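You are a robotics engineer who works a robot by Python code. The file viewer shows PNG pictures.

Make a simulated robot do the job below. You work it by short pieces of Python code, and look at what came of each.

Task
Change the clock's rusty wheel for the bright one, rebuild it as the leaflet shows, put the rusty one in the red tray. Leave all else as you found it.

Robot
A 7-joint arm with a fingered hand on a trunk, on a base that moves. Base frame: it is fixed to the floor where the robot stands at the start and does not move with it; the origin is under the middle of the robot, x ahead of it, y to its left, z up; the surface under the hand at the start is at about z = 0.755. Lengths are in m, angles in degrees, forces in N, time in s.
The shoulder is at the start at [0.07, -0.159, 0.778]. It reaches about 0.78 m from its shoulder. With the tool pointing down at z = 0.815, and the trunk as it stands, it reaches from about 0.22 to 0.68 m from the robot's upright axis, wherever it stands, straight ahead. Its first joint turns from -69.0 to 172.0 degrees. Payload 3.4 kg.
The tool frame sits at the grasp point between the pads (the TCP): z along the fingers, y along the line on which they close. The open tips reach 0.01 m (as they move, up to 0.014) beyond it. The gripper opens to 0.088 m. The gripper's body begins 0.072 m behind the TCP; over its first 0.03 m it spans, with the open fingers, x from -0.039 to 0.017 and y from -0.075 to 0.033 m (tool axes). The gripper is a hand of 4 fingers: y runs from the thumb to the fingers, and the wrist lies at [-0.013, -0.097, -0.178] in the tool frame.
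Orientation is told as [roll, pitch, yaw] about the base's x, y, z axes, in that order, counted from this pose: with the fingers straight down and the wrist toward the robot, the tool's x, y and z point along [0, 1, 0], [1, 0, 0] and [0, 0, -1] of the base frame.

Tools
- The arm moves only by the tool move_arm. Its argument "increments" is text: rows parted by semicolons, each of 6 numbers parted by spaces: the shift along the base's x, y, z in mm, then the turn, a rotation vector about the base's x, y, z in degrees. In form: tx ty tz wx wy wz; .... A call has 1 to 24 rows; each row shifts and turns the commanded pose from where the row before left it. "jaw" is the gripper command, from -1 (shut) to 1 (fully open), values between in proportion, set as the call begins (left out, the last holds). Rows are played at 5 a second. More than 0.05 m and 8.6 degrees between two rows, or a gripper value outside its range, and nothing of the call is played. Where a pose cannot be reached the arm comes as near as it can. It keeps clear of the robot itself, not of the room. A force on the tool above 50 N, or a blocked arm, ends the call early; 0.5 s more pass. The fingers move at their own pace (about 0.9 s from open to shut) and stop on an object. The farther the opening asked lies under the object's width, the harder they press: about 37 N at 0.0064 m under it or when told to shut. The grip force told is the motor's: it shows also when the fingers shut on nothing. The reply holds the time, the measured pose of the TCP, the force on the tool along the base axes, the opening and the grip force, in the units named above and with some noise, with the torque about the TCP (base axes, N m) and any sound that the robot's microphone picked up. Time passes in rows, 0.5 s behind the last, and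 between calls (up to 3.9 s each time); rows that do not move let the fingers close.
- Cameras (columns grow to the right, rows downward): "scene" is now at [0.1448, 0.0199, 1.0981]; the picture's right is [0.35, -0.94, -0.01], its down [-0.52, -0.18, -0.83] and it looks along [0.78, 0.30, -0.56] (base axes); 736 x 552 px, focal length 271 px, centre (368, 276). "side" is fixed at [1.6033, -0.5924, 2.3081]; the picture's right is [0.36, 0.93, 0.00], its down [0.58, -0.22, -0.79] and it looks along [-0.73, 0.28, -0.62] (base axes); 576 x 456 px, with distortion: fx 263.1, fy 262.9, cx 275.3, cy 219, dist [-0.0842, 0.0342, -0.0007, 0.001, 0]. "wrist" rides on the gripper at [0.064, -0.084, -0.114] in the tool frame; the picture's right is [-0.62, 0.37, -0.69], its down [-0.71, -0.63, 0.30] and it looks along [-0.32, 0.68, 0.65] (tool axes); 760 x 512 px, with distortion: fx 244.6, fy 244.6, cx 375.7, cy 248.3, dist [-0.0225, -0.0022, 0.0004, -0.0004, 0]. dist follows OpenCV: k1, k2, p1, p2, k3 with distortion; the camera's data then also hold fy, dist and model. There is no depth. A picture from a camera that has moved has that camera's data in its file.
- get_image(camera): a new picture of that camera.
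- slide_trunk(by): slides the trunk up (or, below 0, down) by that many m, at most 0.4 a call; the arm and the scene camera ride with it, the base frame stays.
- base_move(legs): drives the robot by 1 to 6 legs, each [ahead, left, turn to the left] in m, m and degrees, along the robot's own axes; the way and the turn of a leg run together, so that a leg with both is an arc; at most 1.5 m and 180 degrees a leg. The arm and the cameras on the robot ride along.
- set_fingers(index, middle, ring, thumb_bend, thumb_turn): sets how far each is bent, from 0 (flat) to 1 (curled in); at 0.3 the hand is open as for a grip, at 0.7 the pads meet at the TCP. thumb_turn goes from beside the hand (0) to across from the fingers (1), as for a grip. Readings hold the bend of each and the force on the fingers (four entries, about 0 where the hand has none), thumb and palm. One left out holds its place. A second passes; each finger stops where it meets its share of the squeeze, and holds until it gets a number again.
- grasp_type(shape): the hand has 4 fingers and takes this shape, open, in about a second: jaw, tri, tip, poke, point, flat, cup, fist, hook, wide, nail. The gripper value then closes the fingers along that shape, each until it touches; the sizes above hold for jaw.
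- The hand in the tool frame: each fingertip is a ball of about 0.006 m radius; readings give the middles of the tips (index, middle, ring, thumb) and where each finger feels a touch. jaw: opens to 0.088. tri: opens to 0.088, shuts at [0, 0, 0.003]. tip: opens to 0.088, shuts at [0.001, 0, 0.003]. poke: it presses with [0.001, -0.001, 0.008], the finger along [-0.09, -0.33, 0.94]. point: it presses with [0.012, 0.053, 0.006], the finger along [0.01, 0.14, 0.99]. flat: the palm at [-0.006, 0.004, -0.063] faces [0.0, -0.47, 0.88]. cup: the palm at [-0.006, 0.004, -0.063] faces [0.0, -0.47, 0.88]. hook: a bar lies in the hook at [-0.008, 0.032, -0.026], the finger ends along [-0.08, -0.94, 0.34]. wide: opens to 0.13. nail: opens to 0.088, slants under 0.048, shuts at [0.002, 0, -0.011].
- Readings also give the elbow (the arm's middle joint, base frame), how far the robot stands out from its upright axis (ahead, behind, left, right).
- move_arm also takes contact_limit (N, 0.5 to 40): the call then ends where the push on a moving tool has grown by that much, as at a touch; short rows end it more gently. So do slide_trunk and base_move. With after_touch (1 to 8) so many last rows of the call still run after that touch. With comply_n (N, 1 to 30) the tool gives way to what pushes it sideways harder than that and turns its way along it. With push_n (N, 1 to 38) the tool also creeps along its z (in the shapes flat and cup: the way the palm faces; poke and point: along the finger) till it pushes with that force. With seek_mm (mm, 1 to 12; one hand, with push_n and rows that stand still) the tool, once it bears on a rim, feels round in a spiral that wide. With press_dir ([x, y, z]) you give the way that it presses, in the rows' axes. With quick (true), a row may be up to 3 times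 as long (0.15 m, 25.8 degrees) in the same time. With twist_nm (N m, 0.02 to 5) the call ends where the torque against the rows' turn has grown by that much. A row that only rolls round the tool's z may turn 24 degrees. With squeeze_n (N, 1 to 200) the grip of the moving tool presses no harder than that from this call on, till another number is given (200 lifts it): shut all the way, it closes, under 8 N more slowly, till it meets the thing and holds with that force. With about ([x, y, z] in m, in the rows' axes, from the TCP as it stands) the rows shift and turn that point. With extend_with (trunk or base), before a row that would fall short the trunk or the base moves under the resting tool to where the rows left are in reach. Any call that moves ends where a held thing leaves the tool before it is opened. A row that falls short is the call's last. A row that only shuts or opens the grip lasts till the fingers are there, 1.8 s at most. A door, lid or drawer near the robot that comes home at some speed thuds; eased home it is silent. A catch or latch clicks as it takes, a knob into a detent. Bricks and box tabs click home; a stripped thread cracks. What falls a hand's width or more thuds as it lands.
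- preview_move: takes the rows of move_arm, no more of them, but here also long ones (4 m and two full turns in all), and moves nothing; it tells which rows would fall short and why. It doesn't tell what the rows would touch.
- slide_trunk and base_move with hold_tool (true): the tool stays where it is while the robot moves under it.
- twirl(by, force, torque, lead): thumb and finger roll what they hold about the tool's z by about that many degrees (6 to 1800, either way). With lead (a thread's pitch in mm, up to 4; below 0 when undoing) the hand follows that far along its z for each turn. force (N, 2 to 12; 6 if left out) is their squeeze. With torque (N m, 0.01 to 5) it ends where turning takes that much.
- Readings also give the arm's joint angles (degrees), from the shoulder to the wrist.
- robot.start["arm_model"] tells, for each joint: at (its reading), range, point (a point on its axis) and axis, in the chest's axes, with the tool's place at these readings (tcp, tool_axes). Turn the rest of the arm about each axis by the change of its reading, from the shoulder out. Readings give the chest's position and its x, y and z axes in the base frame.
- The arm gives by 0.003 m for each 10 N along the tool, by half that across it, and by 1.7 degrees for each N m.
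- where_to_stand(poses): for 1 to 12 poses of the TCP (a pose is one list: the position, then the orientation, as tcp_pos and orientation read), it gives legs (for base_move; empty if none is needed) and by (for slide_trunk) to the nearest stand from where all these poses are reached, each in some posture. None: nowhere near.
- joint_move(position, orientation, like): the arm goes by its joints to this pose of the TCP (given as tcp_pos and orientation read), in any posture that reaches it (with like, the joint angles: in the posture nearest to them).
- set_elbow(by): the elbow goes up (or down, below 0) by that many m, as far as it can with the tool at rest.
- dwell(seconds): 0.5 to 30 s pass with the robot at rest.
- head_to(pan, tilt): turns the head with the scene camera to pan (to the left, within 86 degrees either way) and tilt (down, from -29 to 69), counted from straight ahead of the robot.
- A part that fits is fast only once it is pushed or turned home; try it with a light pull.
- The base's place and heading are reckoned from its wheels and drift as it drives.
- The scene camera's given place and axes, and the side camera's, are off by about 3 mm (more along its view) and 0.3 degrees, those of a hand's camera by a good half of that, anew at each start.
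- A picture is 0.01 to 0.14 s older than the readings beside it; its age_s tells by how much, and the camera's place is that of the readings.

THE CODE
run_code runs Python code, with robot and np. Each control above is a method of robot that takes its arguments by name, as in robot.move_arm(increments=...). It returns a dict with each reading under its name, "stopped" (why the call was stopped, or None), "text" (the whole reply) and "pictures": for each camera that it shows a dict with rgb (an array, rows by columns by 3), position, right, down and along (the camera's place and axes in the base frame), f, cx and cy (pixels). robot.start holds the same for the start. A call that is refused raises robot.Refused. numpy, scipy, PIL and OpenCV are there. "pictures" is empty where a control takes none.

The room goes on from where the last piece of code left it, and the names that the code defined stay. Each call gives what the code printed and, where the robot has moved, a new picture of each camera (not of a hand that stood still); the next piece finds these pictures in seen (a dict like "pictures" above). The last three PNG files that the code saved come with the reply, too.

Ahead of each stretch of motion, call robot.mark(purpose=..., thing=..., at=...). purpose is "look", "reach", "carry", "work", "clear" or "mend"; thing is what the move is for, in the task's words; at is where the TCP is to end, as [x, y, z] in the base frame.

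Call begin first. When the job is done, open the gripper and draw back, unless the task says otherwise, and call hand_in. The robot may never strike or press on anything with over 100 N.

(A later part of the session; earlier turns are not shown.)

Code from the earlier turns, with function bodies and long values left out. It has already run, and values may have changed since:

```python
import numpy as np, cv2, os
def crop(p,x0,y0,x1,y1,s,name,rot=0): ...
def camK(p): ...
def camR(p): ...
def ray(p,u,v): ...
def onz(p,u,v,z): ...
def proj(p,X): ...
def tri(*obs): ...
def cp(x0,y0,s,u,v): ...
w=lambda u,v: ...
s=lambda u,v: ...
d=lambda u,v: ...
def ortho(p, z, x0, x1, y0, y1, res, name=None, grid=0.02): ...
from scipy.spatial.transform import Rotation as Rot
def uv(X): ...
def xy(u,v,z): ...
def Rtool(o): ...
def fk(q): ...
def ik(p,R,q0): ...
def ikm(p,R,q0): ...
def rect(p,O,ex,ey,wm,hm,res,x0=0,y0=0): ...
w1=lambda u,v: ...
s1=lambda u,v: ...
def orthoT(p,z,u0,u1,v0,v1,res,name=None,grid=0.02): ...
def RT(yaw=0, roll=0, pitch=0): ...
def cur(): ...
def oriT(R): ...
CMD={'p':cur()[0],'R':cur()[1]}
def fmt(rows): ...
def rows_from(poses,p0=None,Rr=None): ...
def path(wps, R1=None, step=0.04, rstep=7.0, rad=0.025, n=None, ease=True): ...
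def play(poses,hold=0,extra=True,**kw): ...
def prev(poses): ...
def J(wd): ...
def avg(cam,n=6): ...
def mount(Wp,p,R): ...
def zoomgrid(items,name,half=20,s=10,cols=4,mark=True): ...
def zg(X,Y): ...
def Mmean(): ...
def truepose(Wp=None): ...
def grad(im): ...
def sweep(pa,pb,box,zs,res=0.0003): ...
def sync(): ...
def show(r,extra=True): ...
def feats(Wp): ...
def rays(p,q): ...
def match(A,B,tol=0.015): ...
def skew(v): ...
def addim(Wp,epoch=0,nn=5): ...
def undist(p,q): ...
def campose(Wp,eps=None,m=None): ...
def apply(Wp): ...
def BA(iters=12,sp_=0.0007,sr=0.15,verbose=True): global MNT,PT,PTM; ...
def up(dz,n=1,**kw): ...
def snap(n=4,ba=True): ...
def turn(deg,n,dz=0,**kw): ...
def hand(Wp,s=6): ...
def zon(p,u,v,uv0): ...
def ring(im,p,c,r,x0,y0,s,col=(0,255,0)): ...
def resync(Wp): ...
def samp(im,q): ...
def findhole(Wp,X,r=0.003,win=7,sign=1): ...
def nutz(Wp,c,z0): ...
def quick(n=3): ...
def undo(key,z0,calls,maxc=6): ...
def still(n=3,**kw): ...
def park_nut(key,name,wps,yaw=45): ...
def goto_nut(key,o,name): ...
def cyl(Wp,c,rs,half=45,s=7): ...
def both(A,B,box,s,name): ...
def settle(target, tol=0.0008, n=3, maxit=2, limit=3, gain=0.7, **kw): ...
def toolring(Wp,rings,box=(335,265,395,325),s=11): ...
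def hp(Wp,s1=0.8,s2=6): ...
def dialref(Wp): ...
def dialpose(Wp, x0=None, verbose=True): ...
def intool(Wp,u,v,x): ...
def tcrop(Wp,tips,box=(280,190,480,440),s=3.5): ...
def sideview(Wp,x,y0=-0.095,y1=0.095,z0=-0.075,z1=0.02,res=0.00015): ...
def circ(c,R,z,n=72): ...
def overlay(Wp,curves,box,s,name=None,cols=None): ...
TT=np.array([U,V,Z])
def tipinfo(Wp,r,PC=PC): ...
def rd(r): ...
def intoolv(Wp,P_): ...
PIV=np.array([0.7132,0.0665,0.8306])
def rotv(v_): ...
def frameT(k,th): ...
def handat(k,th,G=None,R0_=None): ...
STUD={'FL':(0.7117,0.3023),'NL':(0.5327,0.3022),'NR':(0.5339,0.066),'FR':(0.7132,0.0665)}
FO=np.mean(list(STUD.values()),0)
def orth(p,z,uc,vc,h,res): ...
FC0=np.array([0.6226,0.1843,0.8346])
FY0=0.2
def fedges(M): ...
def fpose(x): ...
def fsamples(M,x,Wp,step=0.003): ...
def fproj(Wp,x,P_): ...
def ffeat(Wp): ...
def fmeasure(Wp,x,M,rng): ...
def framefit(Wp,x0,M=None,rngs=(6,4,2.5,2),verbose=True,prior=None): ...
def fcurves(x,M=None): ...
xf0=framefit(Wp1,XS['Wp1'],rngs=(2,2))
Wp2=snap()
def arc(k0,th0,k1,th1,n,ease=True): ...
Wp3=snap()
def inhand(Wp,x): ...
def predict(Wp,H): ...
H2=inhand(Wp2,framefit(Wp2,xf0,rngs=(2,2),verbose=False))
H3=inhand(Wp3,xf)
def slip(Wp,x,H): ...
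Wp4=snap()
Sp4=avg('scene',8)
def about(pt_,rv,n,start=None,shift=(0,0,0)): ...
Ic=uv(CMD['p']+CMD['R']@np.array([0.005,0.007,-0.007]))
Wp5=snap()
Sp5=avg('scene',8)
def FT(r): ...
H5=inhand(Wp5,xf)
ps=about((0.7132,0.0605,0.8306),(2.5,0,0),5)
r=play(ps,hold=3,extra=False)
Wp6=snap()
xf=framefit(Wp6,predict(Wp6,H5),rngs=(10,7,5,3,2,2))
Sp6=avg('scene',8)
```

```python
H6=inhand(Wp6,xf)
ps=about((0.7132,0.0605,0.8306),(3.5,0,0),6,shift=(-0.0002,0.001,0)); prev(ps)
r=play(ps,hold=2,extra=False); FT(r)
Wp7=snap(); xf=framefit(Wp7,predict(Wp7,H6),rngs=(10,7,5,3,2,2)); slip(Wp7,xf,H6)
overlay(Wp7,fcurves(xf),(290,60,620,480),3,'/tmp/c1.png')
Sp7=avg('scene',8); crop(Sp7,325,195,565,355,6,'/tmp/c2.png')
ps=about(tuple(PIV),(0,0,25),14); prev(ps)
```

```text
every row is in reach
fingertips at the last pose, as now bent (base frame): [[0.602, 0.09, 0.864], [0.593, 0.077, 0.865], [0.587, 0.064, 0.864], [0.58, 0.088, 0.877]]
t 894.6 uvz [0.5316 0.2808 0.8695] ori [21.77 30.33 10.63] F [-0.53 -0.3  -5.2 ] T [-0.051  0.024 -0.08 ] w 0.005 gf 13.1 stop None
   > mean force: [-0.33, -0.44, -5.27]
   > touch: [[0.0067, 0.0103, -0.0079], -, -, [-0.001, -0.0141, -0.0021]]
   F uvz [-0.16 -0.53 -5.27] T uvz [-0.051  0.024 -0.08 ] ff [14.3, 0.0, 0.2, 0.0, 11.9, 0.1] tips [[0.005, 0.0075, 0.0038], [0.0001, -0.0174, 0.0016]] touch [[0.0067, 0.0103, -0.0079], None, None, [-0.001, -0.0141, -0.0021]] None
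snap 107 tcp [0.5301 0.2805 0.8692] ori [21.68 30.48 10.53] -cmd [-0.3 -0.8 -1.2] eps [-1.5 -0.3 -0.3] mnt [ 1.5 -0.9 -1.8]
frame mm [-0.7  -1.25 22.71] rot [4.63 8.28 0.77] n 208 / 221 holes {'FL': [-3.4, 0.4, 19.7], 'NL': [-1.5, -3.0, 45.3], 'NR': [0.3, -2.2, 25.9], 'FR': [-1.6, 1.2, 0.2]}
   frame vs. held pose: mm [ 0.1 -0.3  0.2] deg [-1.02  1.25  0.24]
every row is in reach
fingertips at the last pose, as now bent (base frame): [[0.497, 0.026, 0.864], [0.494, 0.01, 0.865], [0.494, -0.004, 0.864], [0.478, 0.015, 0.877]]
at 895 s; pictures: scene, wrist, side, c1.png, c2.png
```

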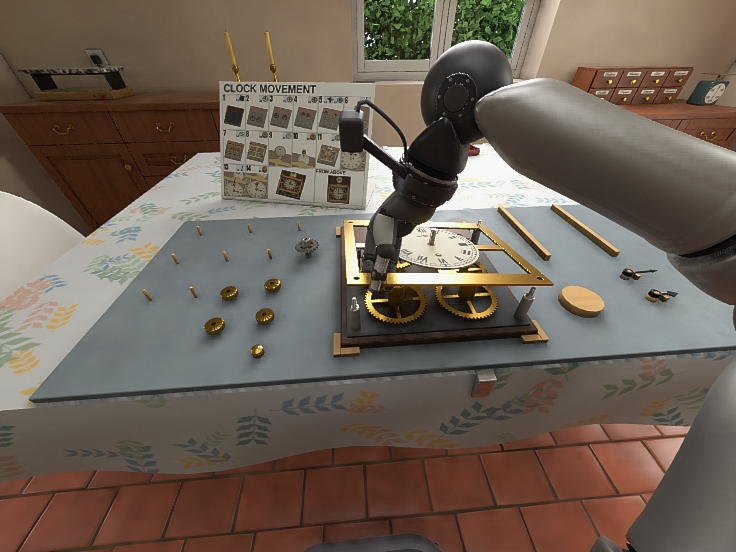

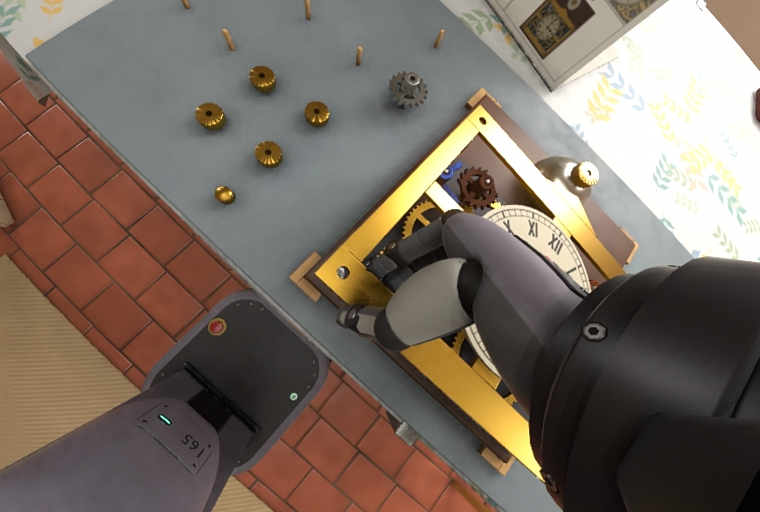

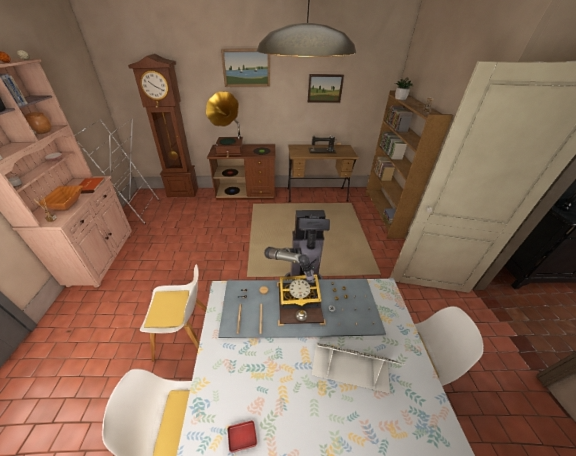

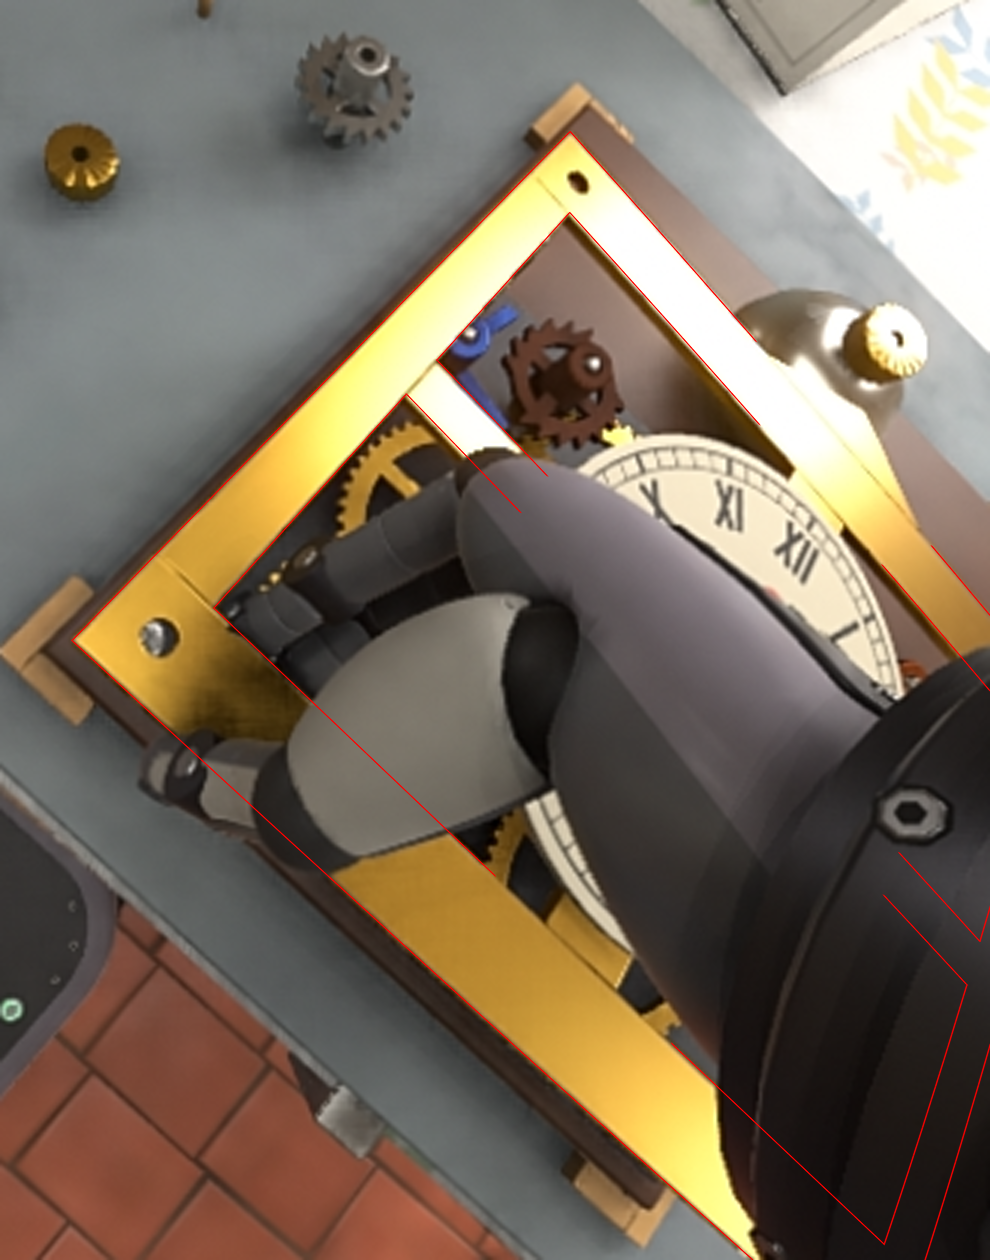

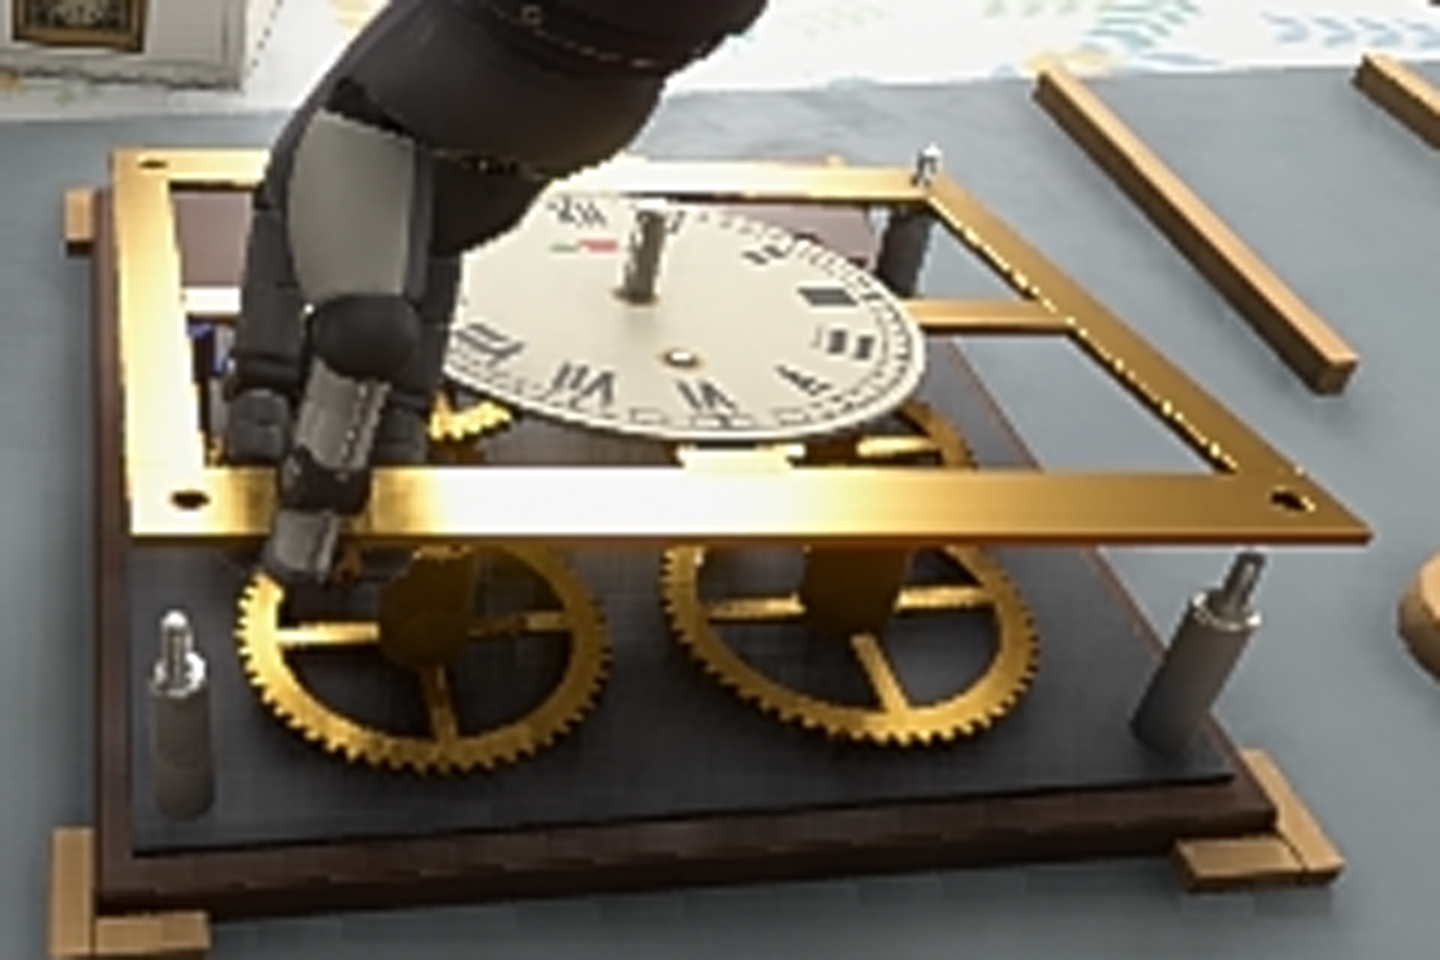

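```python
H7=inhand(Wp7,xf); LIFTED=(CMD['p'].copy(),CMD['R'].copy()); xlift=xf.copy()
ps=about(tuple(PIV),(0,0,24.5),14)
robot.mark(purpose='carry',thing="clock's frame",at=list(ps[-1][0]))
r=play(ps,hold=2,extra=False); FT(r)
Wp8=snap(); xf=framefit(Wp8,predict(Wp8,H7),rngs=(10,7,5,3,2,2)); slip(Wp8,xf,H7)
overlay(Wp8,fcurves(xf),(290,60,620,480),3,'/tmp/c1.png')
Sp8=avg('scene',8); crop(Sp8,325,195,625,385,5,'/tmp/c2.png')
```

```text
t 897.9 uvz [0.4593 0.1859 0.8688] ori [21.53 30.47 34.97] F [ 0.39 -0.5  -4.9 ] T [-0.061  0.021 -0.13 ] w 0.0051 gf 12.3 stop None
   > mean force: [-0.29, -1.05, -5.69]
   > touch: [[0.0062, 0.0103, -0.0076], -, -, [-0.0006, -0.0132, -0.0026]]
   F uvz [ 0.08 -1.09 -5.69] T uvz [-0.061  0.021 -0.13 ] ff [14.4, 0.0, 0.2, 0.0, 11.9, 0.0] tips [[0.004, 0.0078, 0.0036], [-0.0008, -0.0178, 0.0021]] touch [[0.0062, 0.0103, -0.0076], None, None, [-0.0006, -0.0132, -0.0026]] None
snap 108 tcp [0.4593 0.1852 0.8686] ori [21.56 30.62 35.15] -cmd [ 1.5 -1.  -1.8] eps [ 0.1 -0.7 -0.1] mnt [ 1.6 -0.9 -1.8]
frame mm [-38.92 -49.83  21.99] rot [ 2.29  9.33 25.41] n 182 / 210 holes {'FL': [-99.6, -23.0, 17.6], 'NL': [-80.0, -100.0, 44.1], 'NR': [20.0, -76.5, 26.5], 'FR': [0.2, 0.5, -0.0]}
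   frame vs. held pose: mm [ 0.3 -0.5 -0.1] deg [-0.34  0.09  0.02]
at 898 s; pictures: scene, wrist, side, c1.png, c2.png
```

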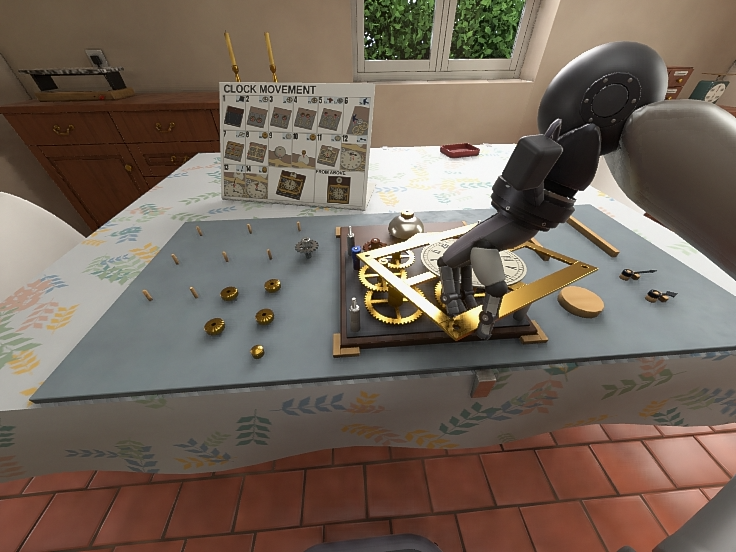

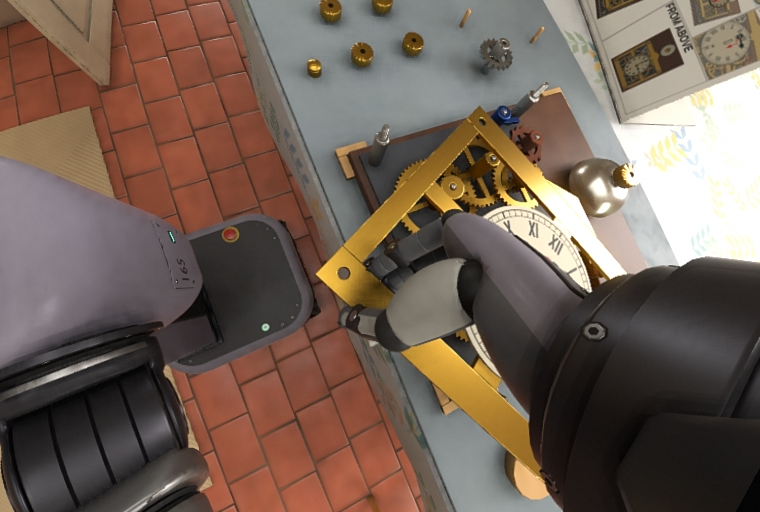

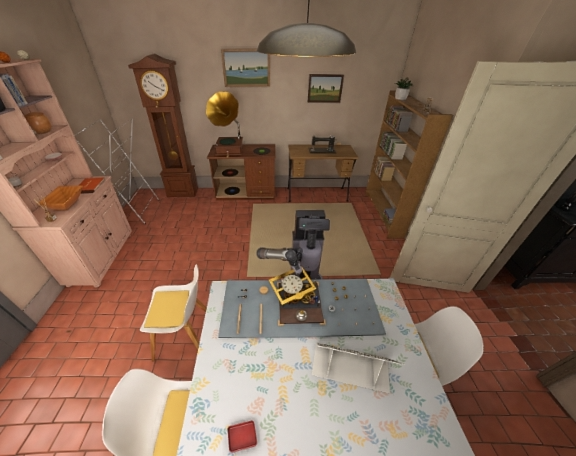

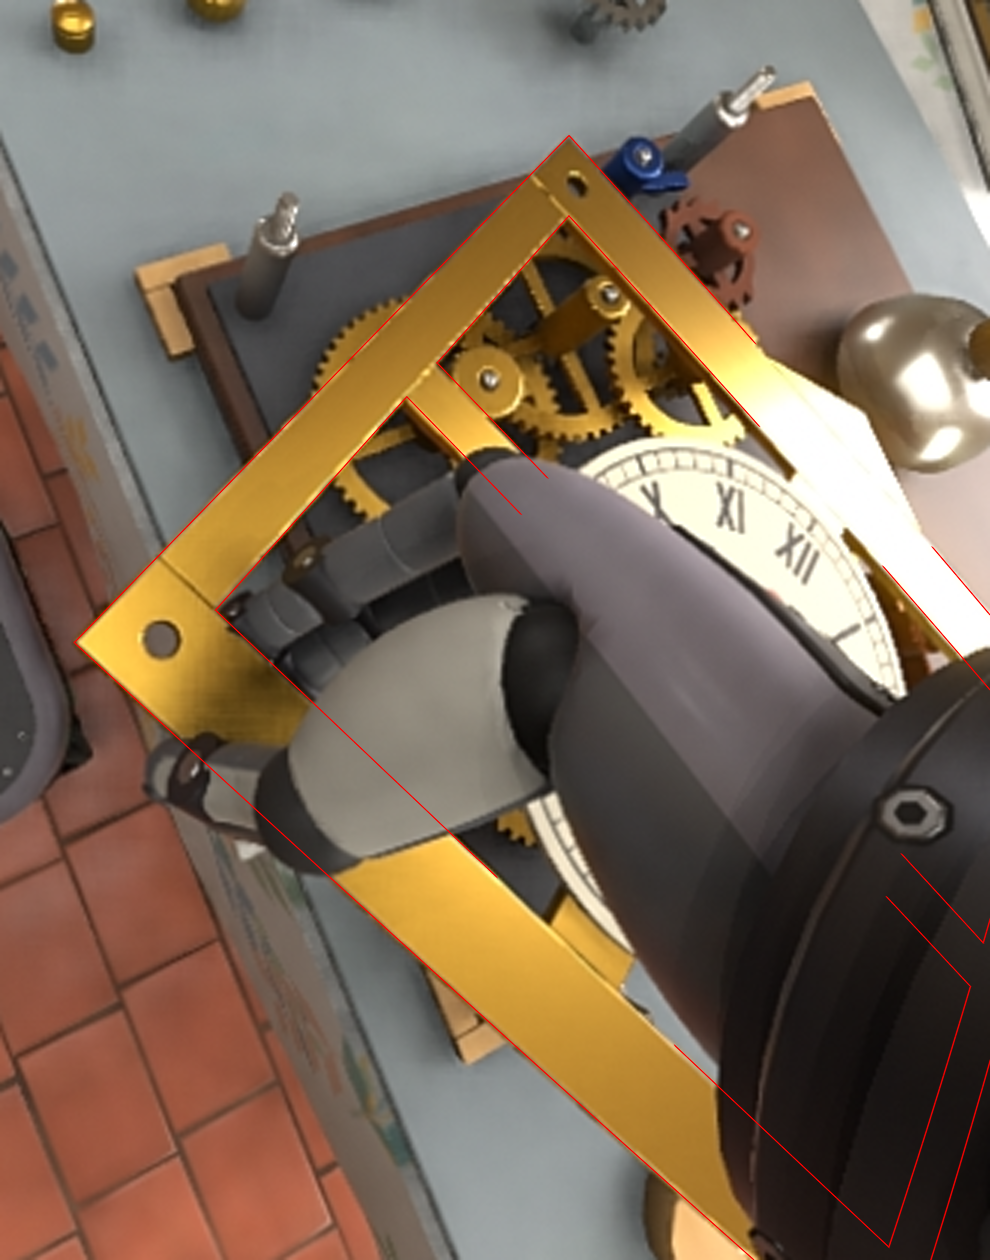

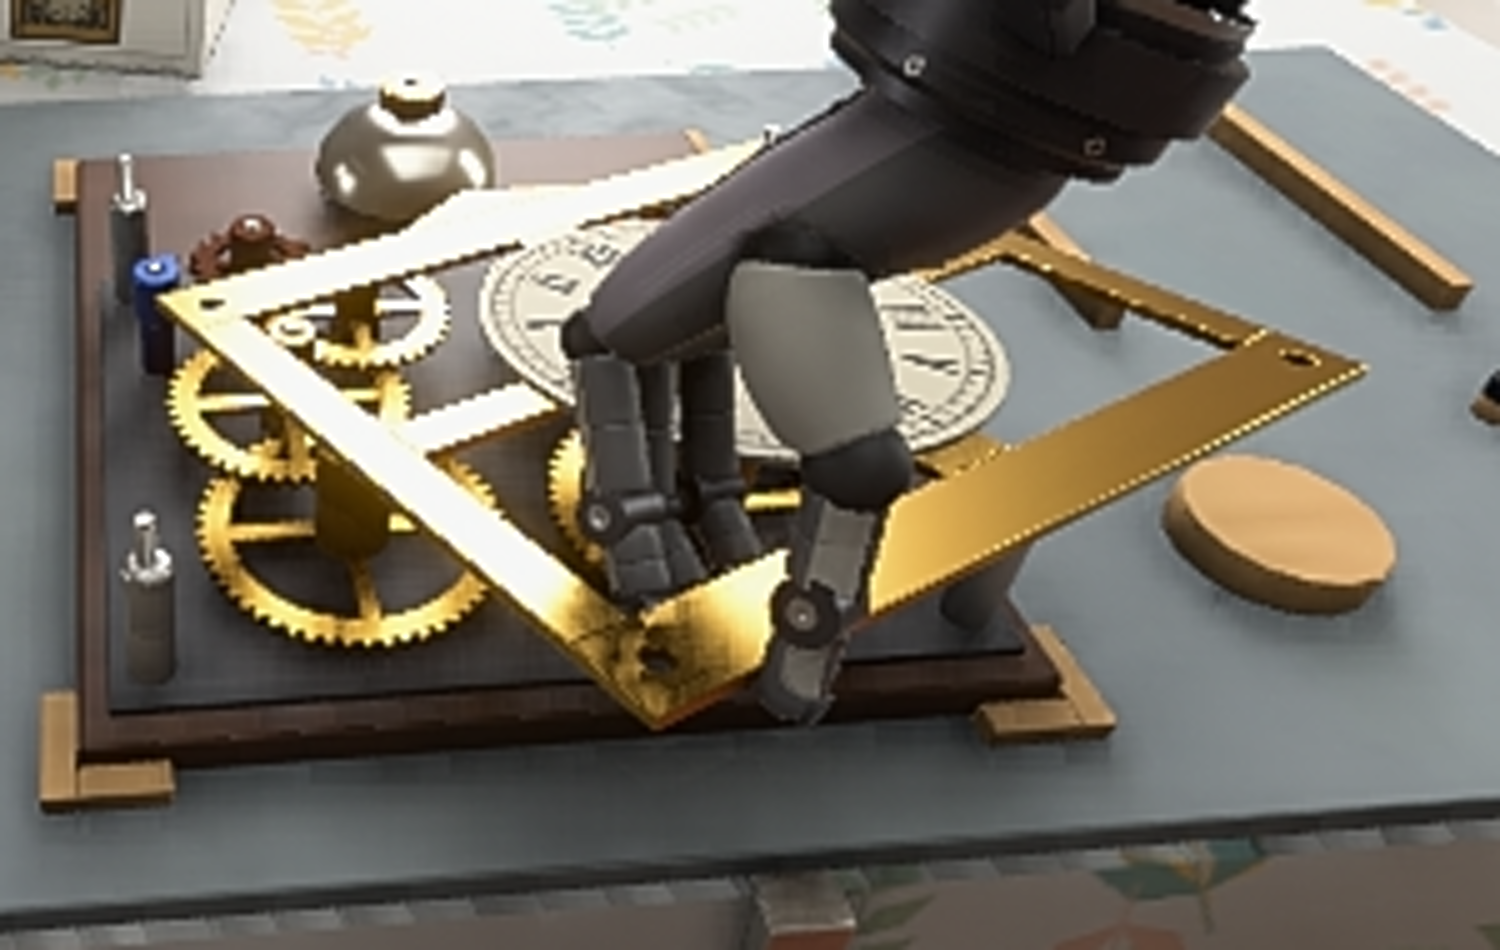

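```python
H8=inhand(Wp8,xf)
HFR=rotv([0,0,-FY0])@np.array([*(np.array(STUD['FR'])-FO),-0.004])
def frame_target(Rf,hole):
    t_=np.array(hole)-Rf@HFR
    return np.r_[t_-FC0,np.degrees(Rot.from_matrix(Rf@rotv([0,0,-FY0])).as_rotvec())]
def move_frame(x_from,Rf_to,n):
    """rows that turn the held frame about its far-right hole from its present attitude to Rf_to"""
    R_,t_=fpose(x_from); hole=R_@HFR+t_
    rv=np.degrees(Rot.from_matrix(Rf_to@R_.T).as_rotvec())
    return about(tuple(hole),rv,n),rv
Rrest=rotv([0,0,25.7+FY0])
ps,rv=move_frame(xf,Rrest,10); print(rv, np.round(uv(ps[-1][0]),4)); prev(ps)
robot.mark(purpose='carry',thing="clock's frame",at=list(ps[-1][0]))
ps1,_=move_frame(xf,rotv(rv*0.86)@fpose(xf)[0],9)
r=play(ps1,hold=2,extra=False); FT(r)
Wp9=snap(); xf=framefit(Wp9,predict(Wp9,H8),rngs=(10,7,5,3,2,2)); slip(Wp9,xf,H8)
overlay(Wp9,fcurves(xf),(290,60,620,510),3,'/tmp/c1.png')
Sp9=avg('scene',8); crop(Sp9,325,195,625,385,5,'/tmp/c2.png')
```

```text
[-0.1521 -9.5236  0.2343] [0.4542 0.1852 0.8273]
every row is in reach
fingertips at the last pose, as now bent (base frame): [[0.496, 0.026, 0.821], [0.493, 0.012, 0.823], [0.493, -0.003, 0.822], [0.475, 0.016, 0.831]]
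t 900.7 uvz [0.4531 0.1848 0.8325] ori [16.35 24.13 32.91] F [ 0.91 -1.05 -4.8 ] T [-0.045  0.037 -0.14 ] w 0.0051 gf 13.3 stop None
   > mean force: [-0.06, -0.32, -5.31]
   > touch: [[0.0063, 0.0098, -0.0072], -, -, [-0.0016, -0.0137, -0.0016]]
   F uvz [ 0.05 -0.32 -5.31] T uvz [-0.045  0.037 -0.14 ] ff [13.7, 0.0, 0.0, 0.0, 11.9, 0.1] tips [[0.004, 0.0078, 0.0036], [-0.0008, -0.0178, 0.0021]] touch [[0.0063, 0.0098, -0.0072], None, None, [-0.0016, -0.0137, -0.0016]] None
snap 109 tcp [0.4546 0.1844 0.8317] ori [16.42 24.18 33.07] -cmd [ 0.3 -0.9 -1.6] eps [ 1.6 -0.3 -0.8] mnt [ 1.6 -0.9 -2. ]
frame mm [-43.07 -49.86   2.78] rot [-0.09  1.78 25.75] n 186 / 230 holes {'FL': [-103.6, -23.0, 0.7], 'NL': [-85.7, -100.7, 6.2], 'NR': [16.8, -76.7, 4.9], 'FR': [-1.3, 1.1, -0.6]}
   frame vs. held pose: mm [-0.2  0.1  0.4] deg [-0.44  0.17  0.  ]
at 901 s; pictures: scene, wrist, side, c1.png, c2.png
```

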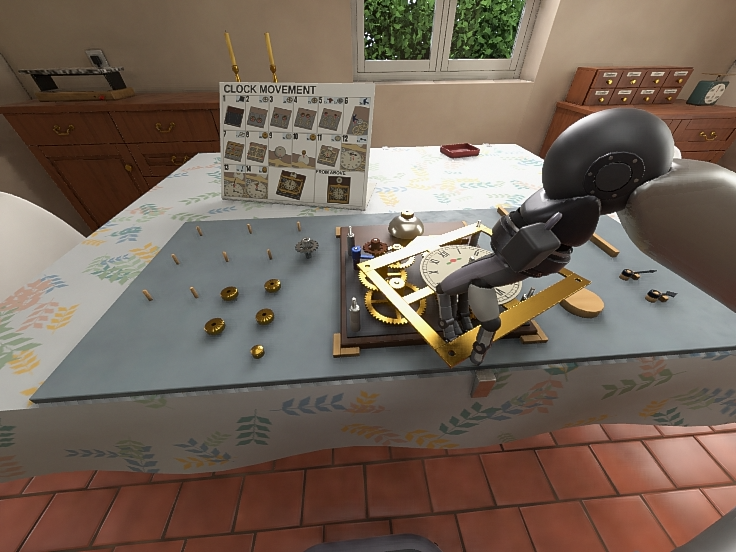

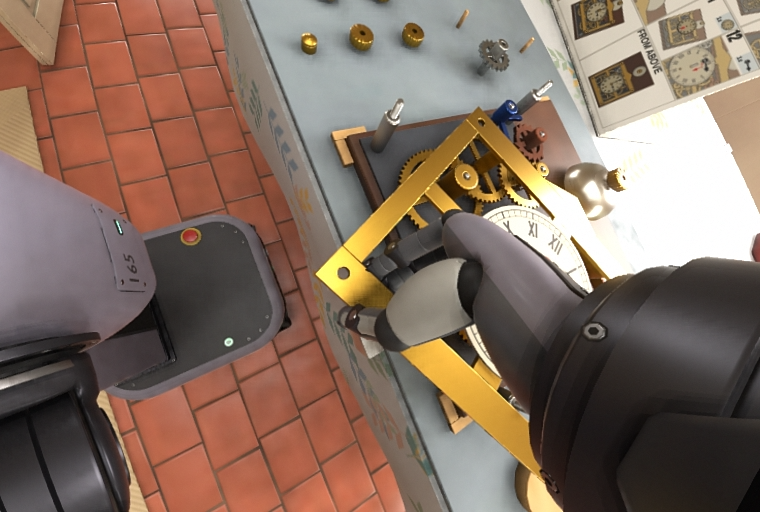

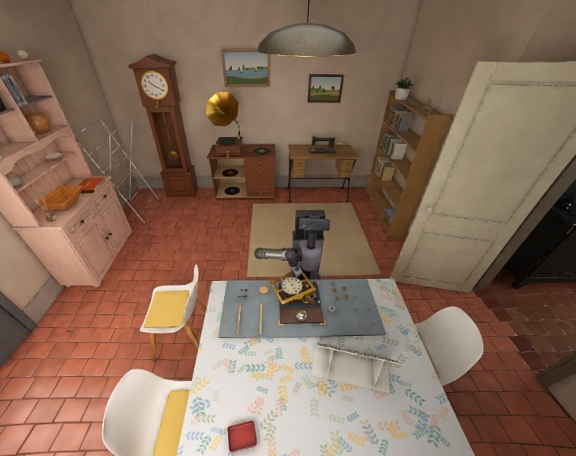

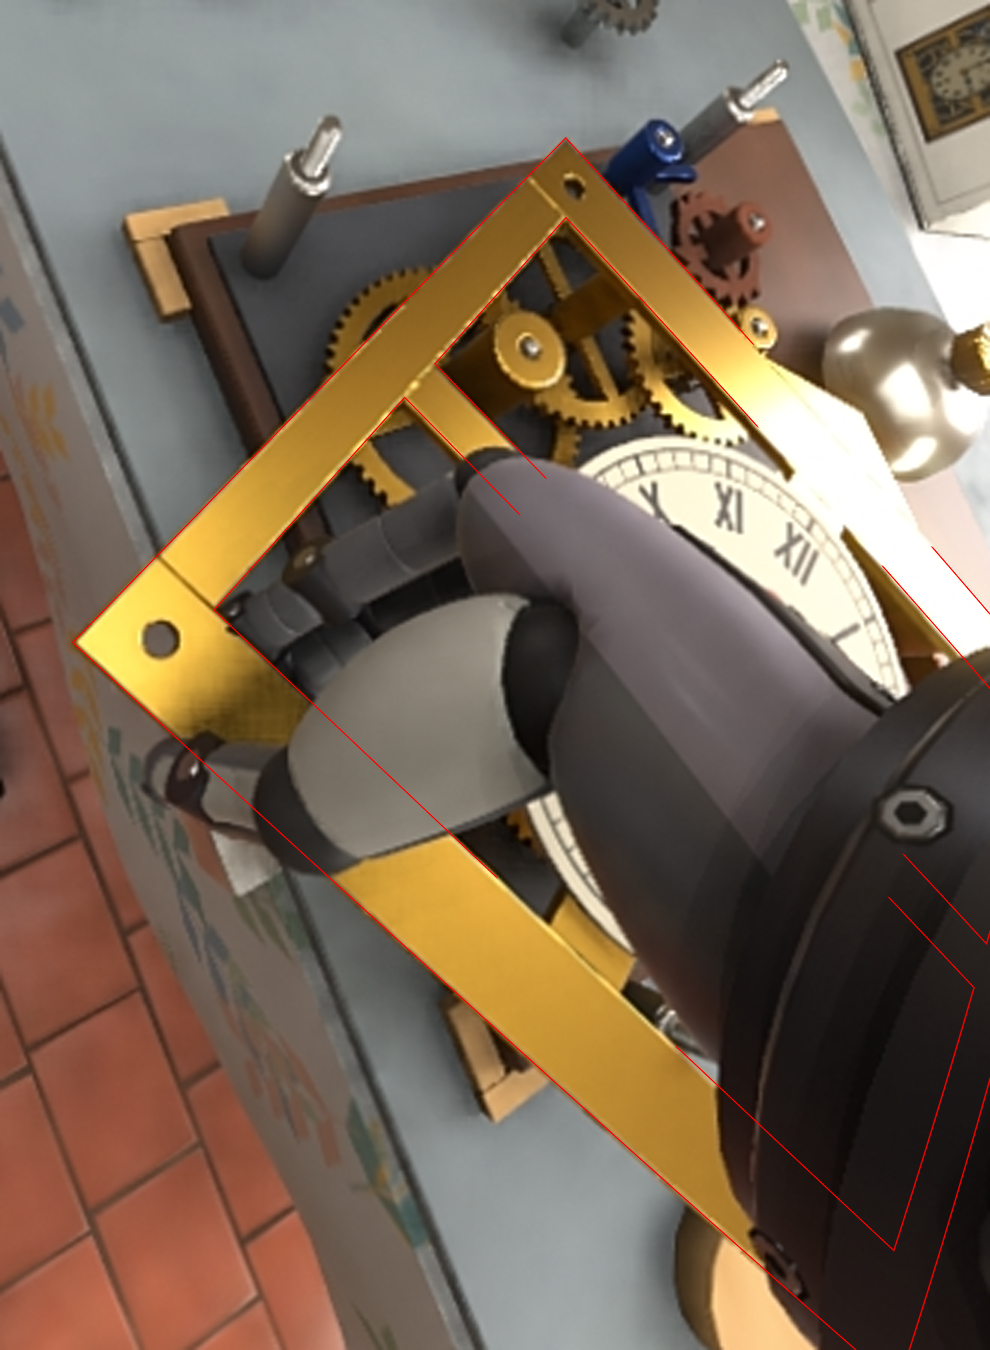

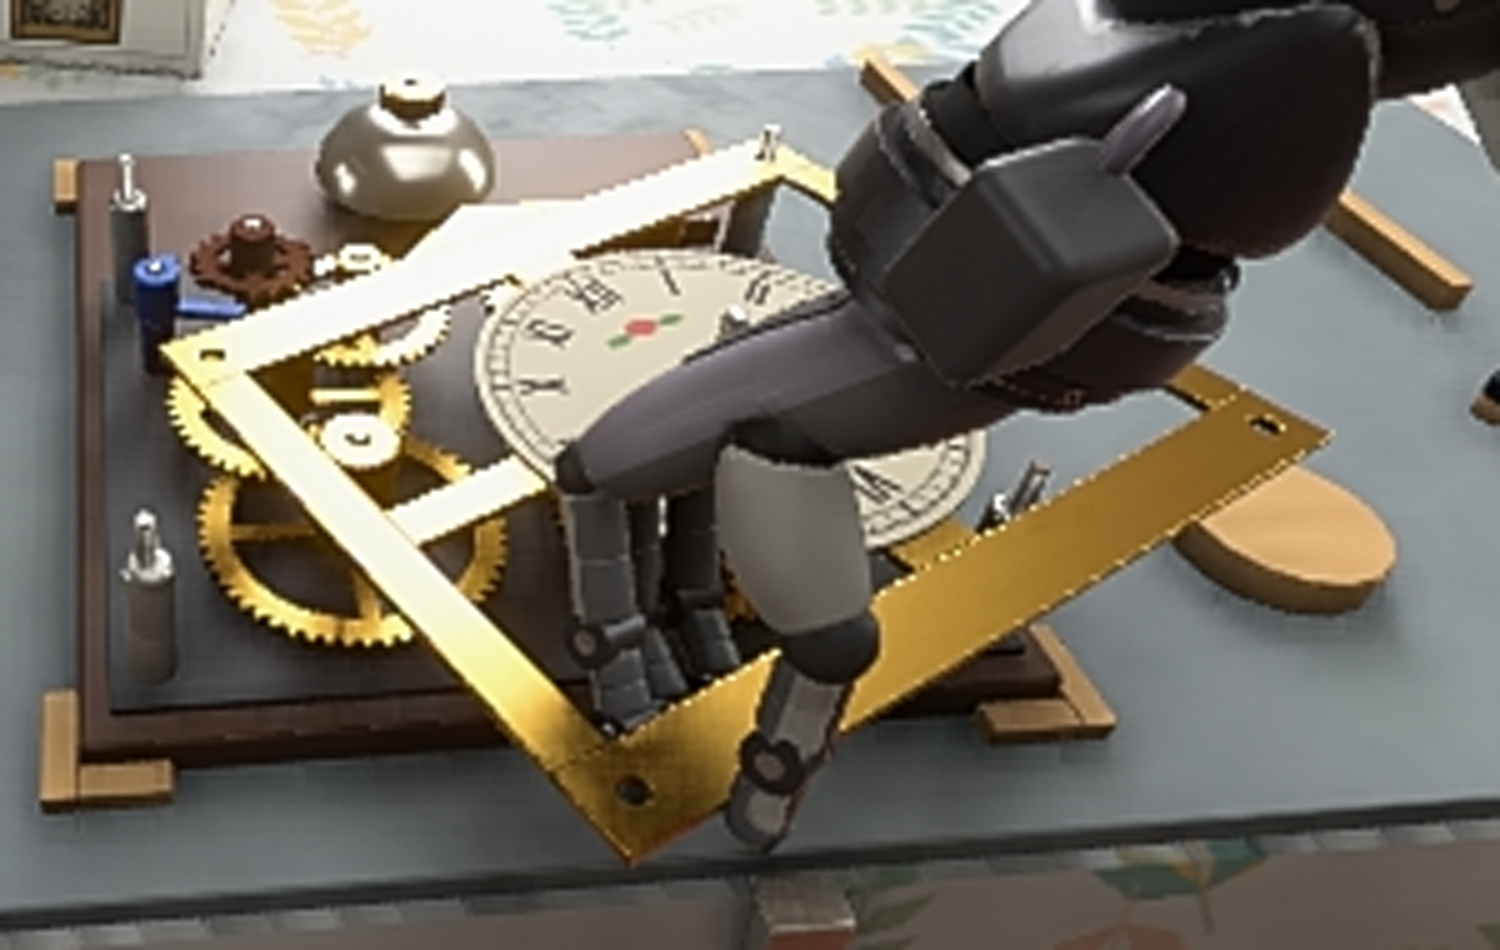

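```python
H9=inhand(Wp9,xf)
Rz=rotv([0,0,25.75+FY0])
ps,rv=move_frame(xf,Rz@rotv([-0.35,0,0]),5); print(rv)
r=play(ps,hold=2,extra=False); FT(r)
for i in range(4):
    Fz=r['mean force'][2]
    if Fz>-1.0: break
    r=play(about(tuple(PIV),Rz@np.array([-0.19,-0.24,0]),1),hold=2,extra=False); FT(r)
Wp10=snap(); xf=framefit(Wp10,predict(Wp10,H9),rngs=(7,5,3,2,2)); slip(Wp10,xf,H9)
Sp10=avg('scene',8); crop(Sp10,325,195,625,385,5,'/tmp/c2.png')
```

```text
[ 0.1663 -1.8524  0.0078]
t 902.2 uvz [0.4556 0.185  0.8252] ori [15.27 22.33 32.42] F [-0.15 -0.16 -2.4 ] T [-0.026  0.044 -0.13 ] w 0.0052 gf 12.8 stop None
   > mean force: [-1.27, -0.37, -3.29]
   > touch: [[0.0057, 0.0095, -0.008], -, -, [0.0002, -0.0132, -0.0015]]
   F uvz [-1.07 -0.78 -3.29] T uvz [-0.026  0.044 -0.13 ] ff [12.3, 0.1, 0.0, 0.0, 11.9, 0.0] tips [[0.005, 0.006, 0.0033], [0.0001, -0.0172, 0.0027]] touch [[0.0057, 0.0095, -0.008], None, None, [0.0002, -0.0132, -0.0015]] None
t 902.9 uvz [0.456  0.1861 0.8243] ori [14.93 21.98 32.29] F [-1.04 -0.06 -1.6 ] T [-0.02   0.025 -0.08 ] w 0.0052 gf 13.3 stop None
   > mean force: [-1.15, -0.27, -0.87]
   > touch: [[0.0062, 0.0084, -0.0077], -, -, [-0.0003, -0.0154, -0.0032]]
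   F uvz [-0.99 -0.64 -0.87] T uvz [-0.02   0.025 -0.08 ] ff [11.8, 0.1, 0.1, 0.1, 12.0, 0.0] tips [[0.005, 0.006, 0.0033], [0.0001, -0.0172, 0.0027]] touch [[0.0062, 0.0084, -0.0077], None, None, [-0.0003, -0.0154, -0.0032]] None
snap 110 tcp [0.4553 0.1849 0.8241] ori [15.11 22.04 32.47] -cmd [ 1.  -0.3  0.3] eps [-0.7 -1.2 -0.2] mnt [ 1.6 -0.9 -1.9]
frame mm [-43.33 -49.48  -0.34] rot [-0.26  0.54 25.63] n 189 / 234 holes {'FL': [-103.4, -22.7, -1.5], 'NL': [-85.8, -100.1, 0.3], 'NR': [16.3, -76.3, 0.8], 'FR': [-1.6, 1.2, -1.0]}
   frame vs. held pose: mm [-0.5  0.1 -0.7] deg [ 0.24  1.21 -0.03]
at 903 s; pictures: scene, wrist, side, c2.png
```

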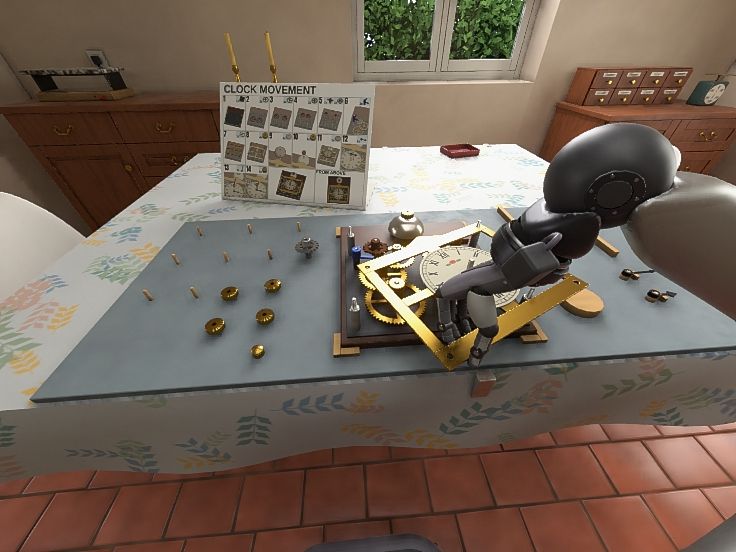

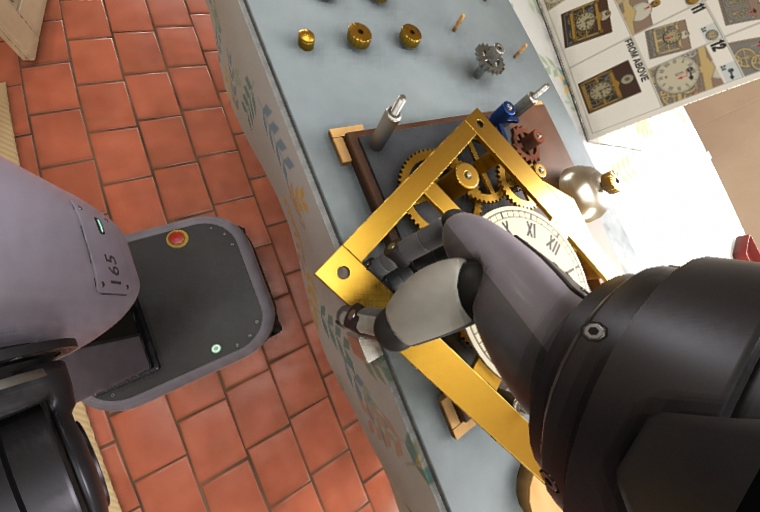

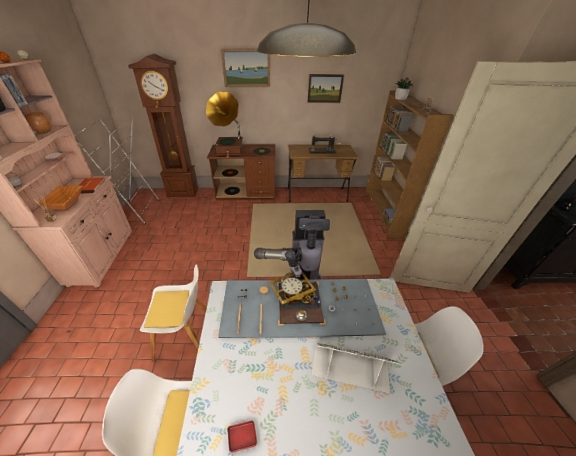

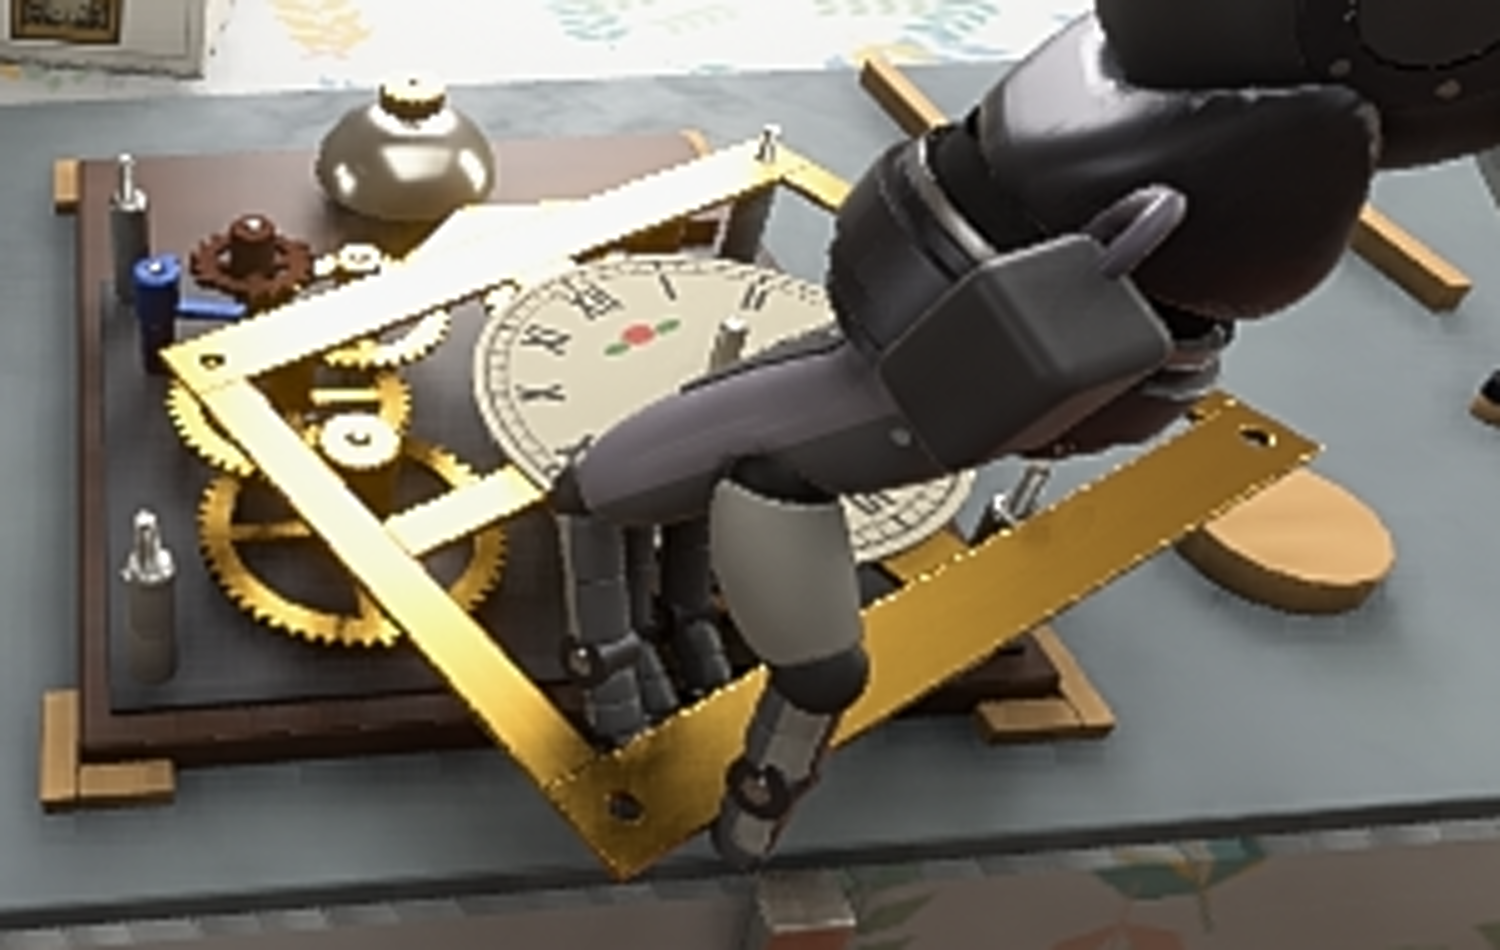

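```python
H10=inhand(Wp10,xf); REST=(CMD['p'].copy(),CMD['R'].copy()); xrest=xf.copy()
robot.mark(purpose='clear',thing="clock's frame",at=list(CMD['p']-CMD['R'][:,2]*0.05))
r=still(3,jaw=J(0.036),extra=False); FT(r)
Wp11=snap(); xf=framefit(Wp11,xf,rngs=(7,5,3,2,2))
Sp11=avg('scene',8); crop(Sp11,325,195,625,385,5,'/tmp/c2.png')
orthoT(Wp8,0.828,0.62,0.76,0.20,0.34,0.00015,'/tmp/o1.png',grid=0.01)
```

```text
t 905.5 uvz [0.4563 0.1852 0.8238] ori [14.97 21.94 32.41] F [ 0.05  0.76 -0.7 ] T [-0.022  0.003 -0.03 ] w 0.0362 gf 0.1 stop None
   > mean force: [-0.09, -0.03, -0.53]
Traceback (most recent call last):
  File "code109", line 3, in <module>
    r=still(3,jaw=J(0.036),extra=False); FT(r)
                                         ~~^^^
  File "code104", line 3, in FT
    print('   F uvz',np.round(TT@F,2),'T uvz',np.round(TT@T_,3),'ff',r['finger forces'],'tips',[r['fingertips'][0],r['fingertips'][3]],'touch',r['touch'],r['stopped'])
                                                                                                                                               ~^^^^^^^^^
KeyError: 'touch'
at 906 s; pictures: scene, wrist, side
```

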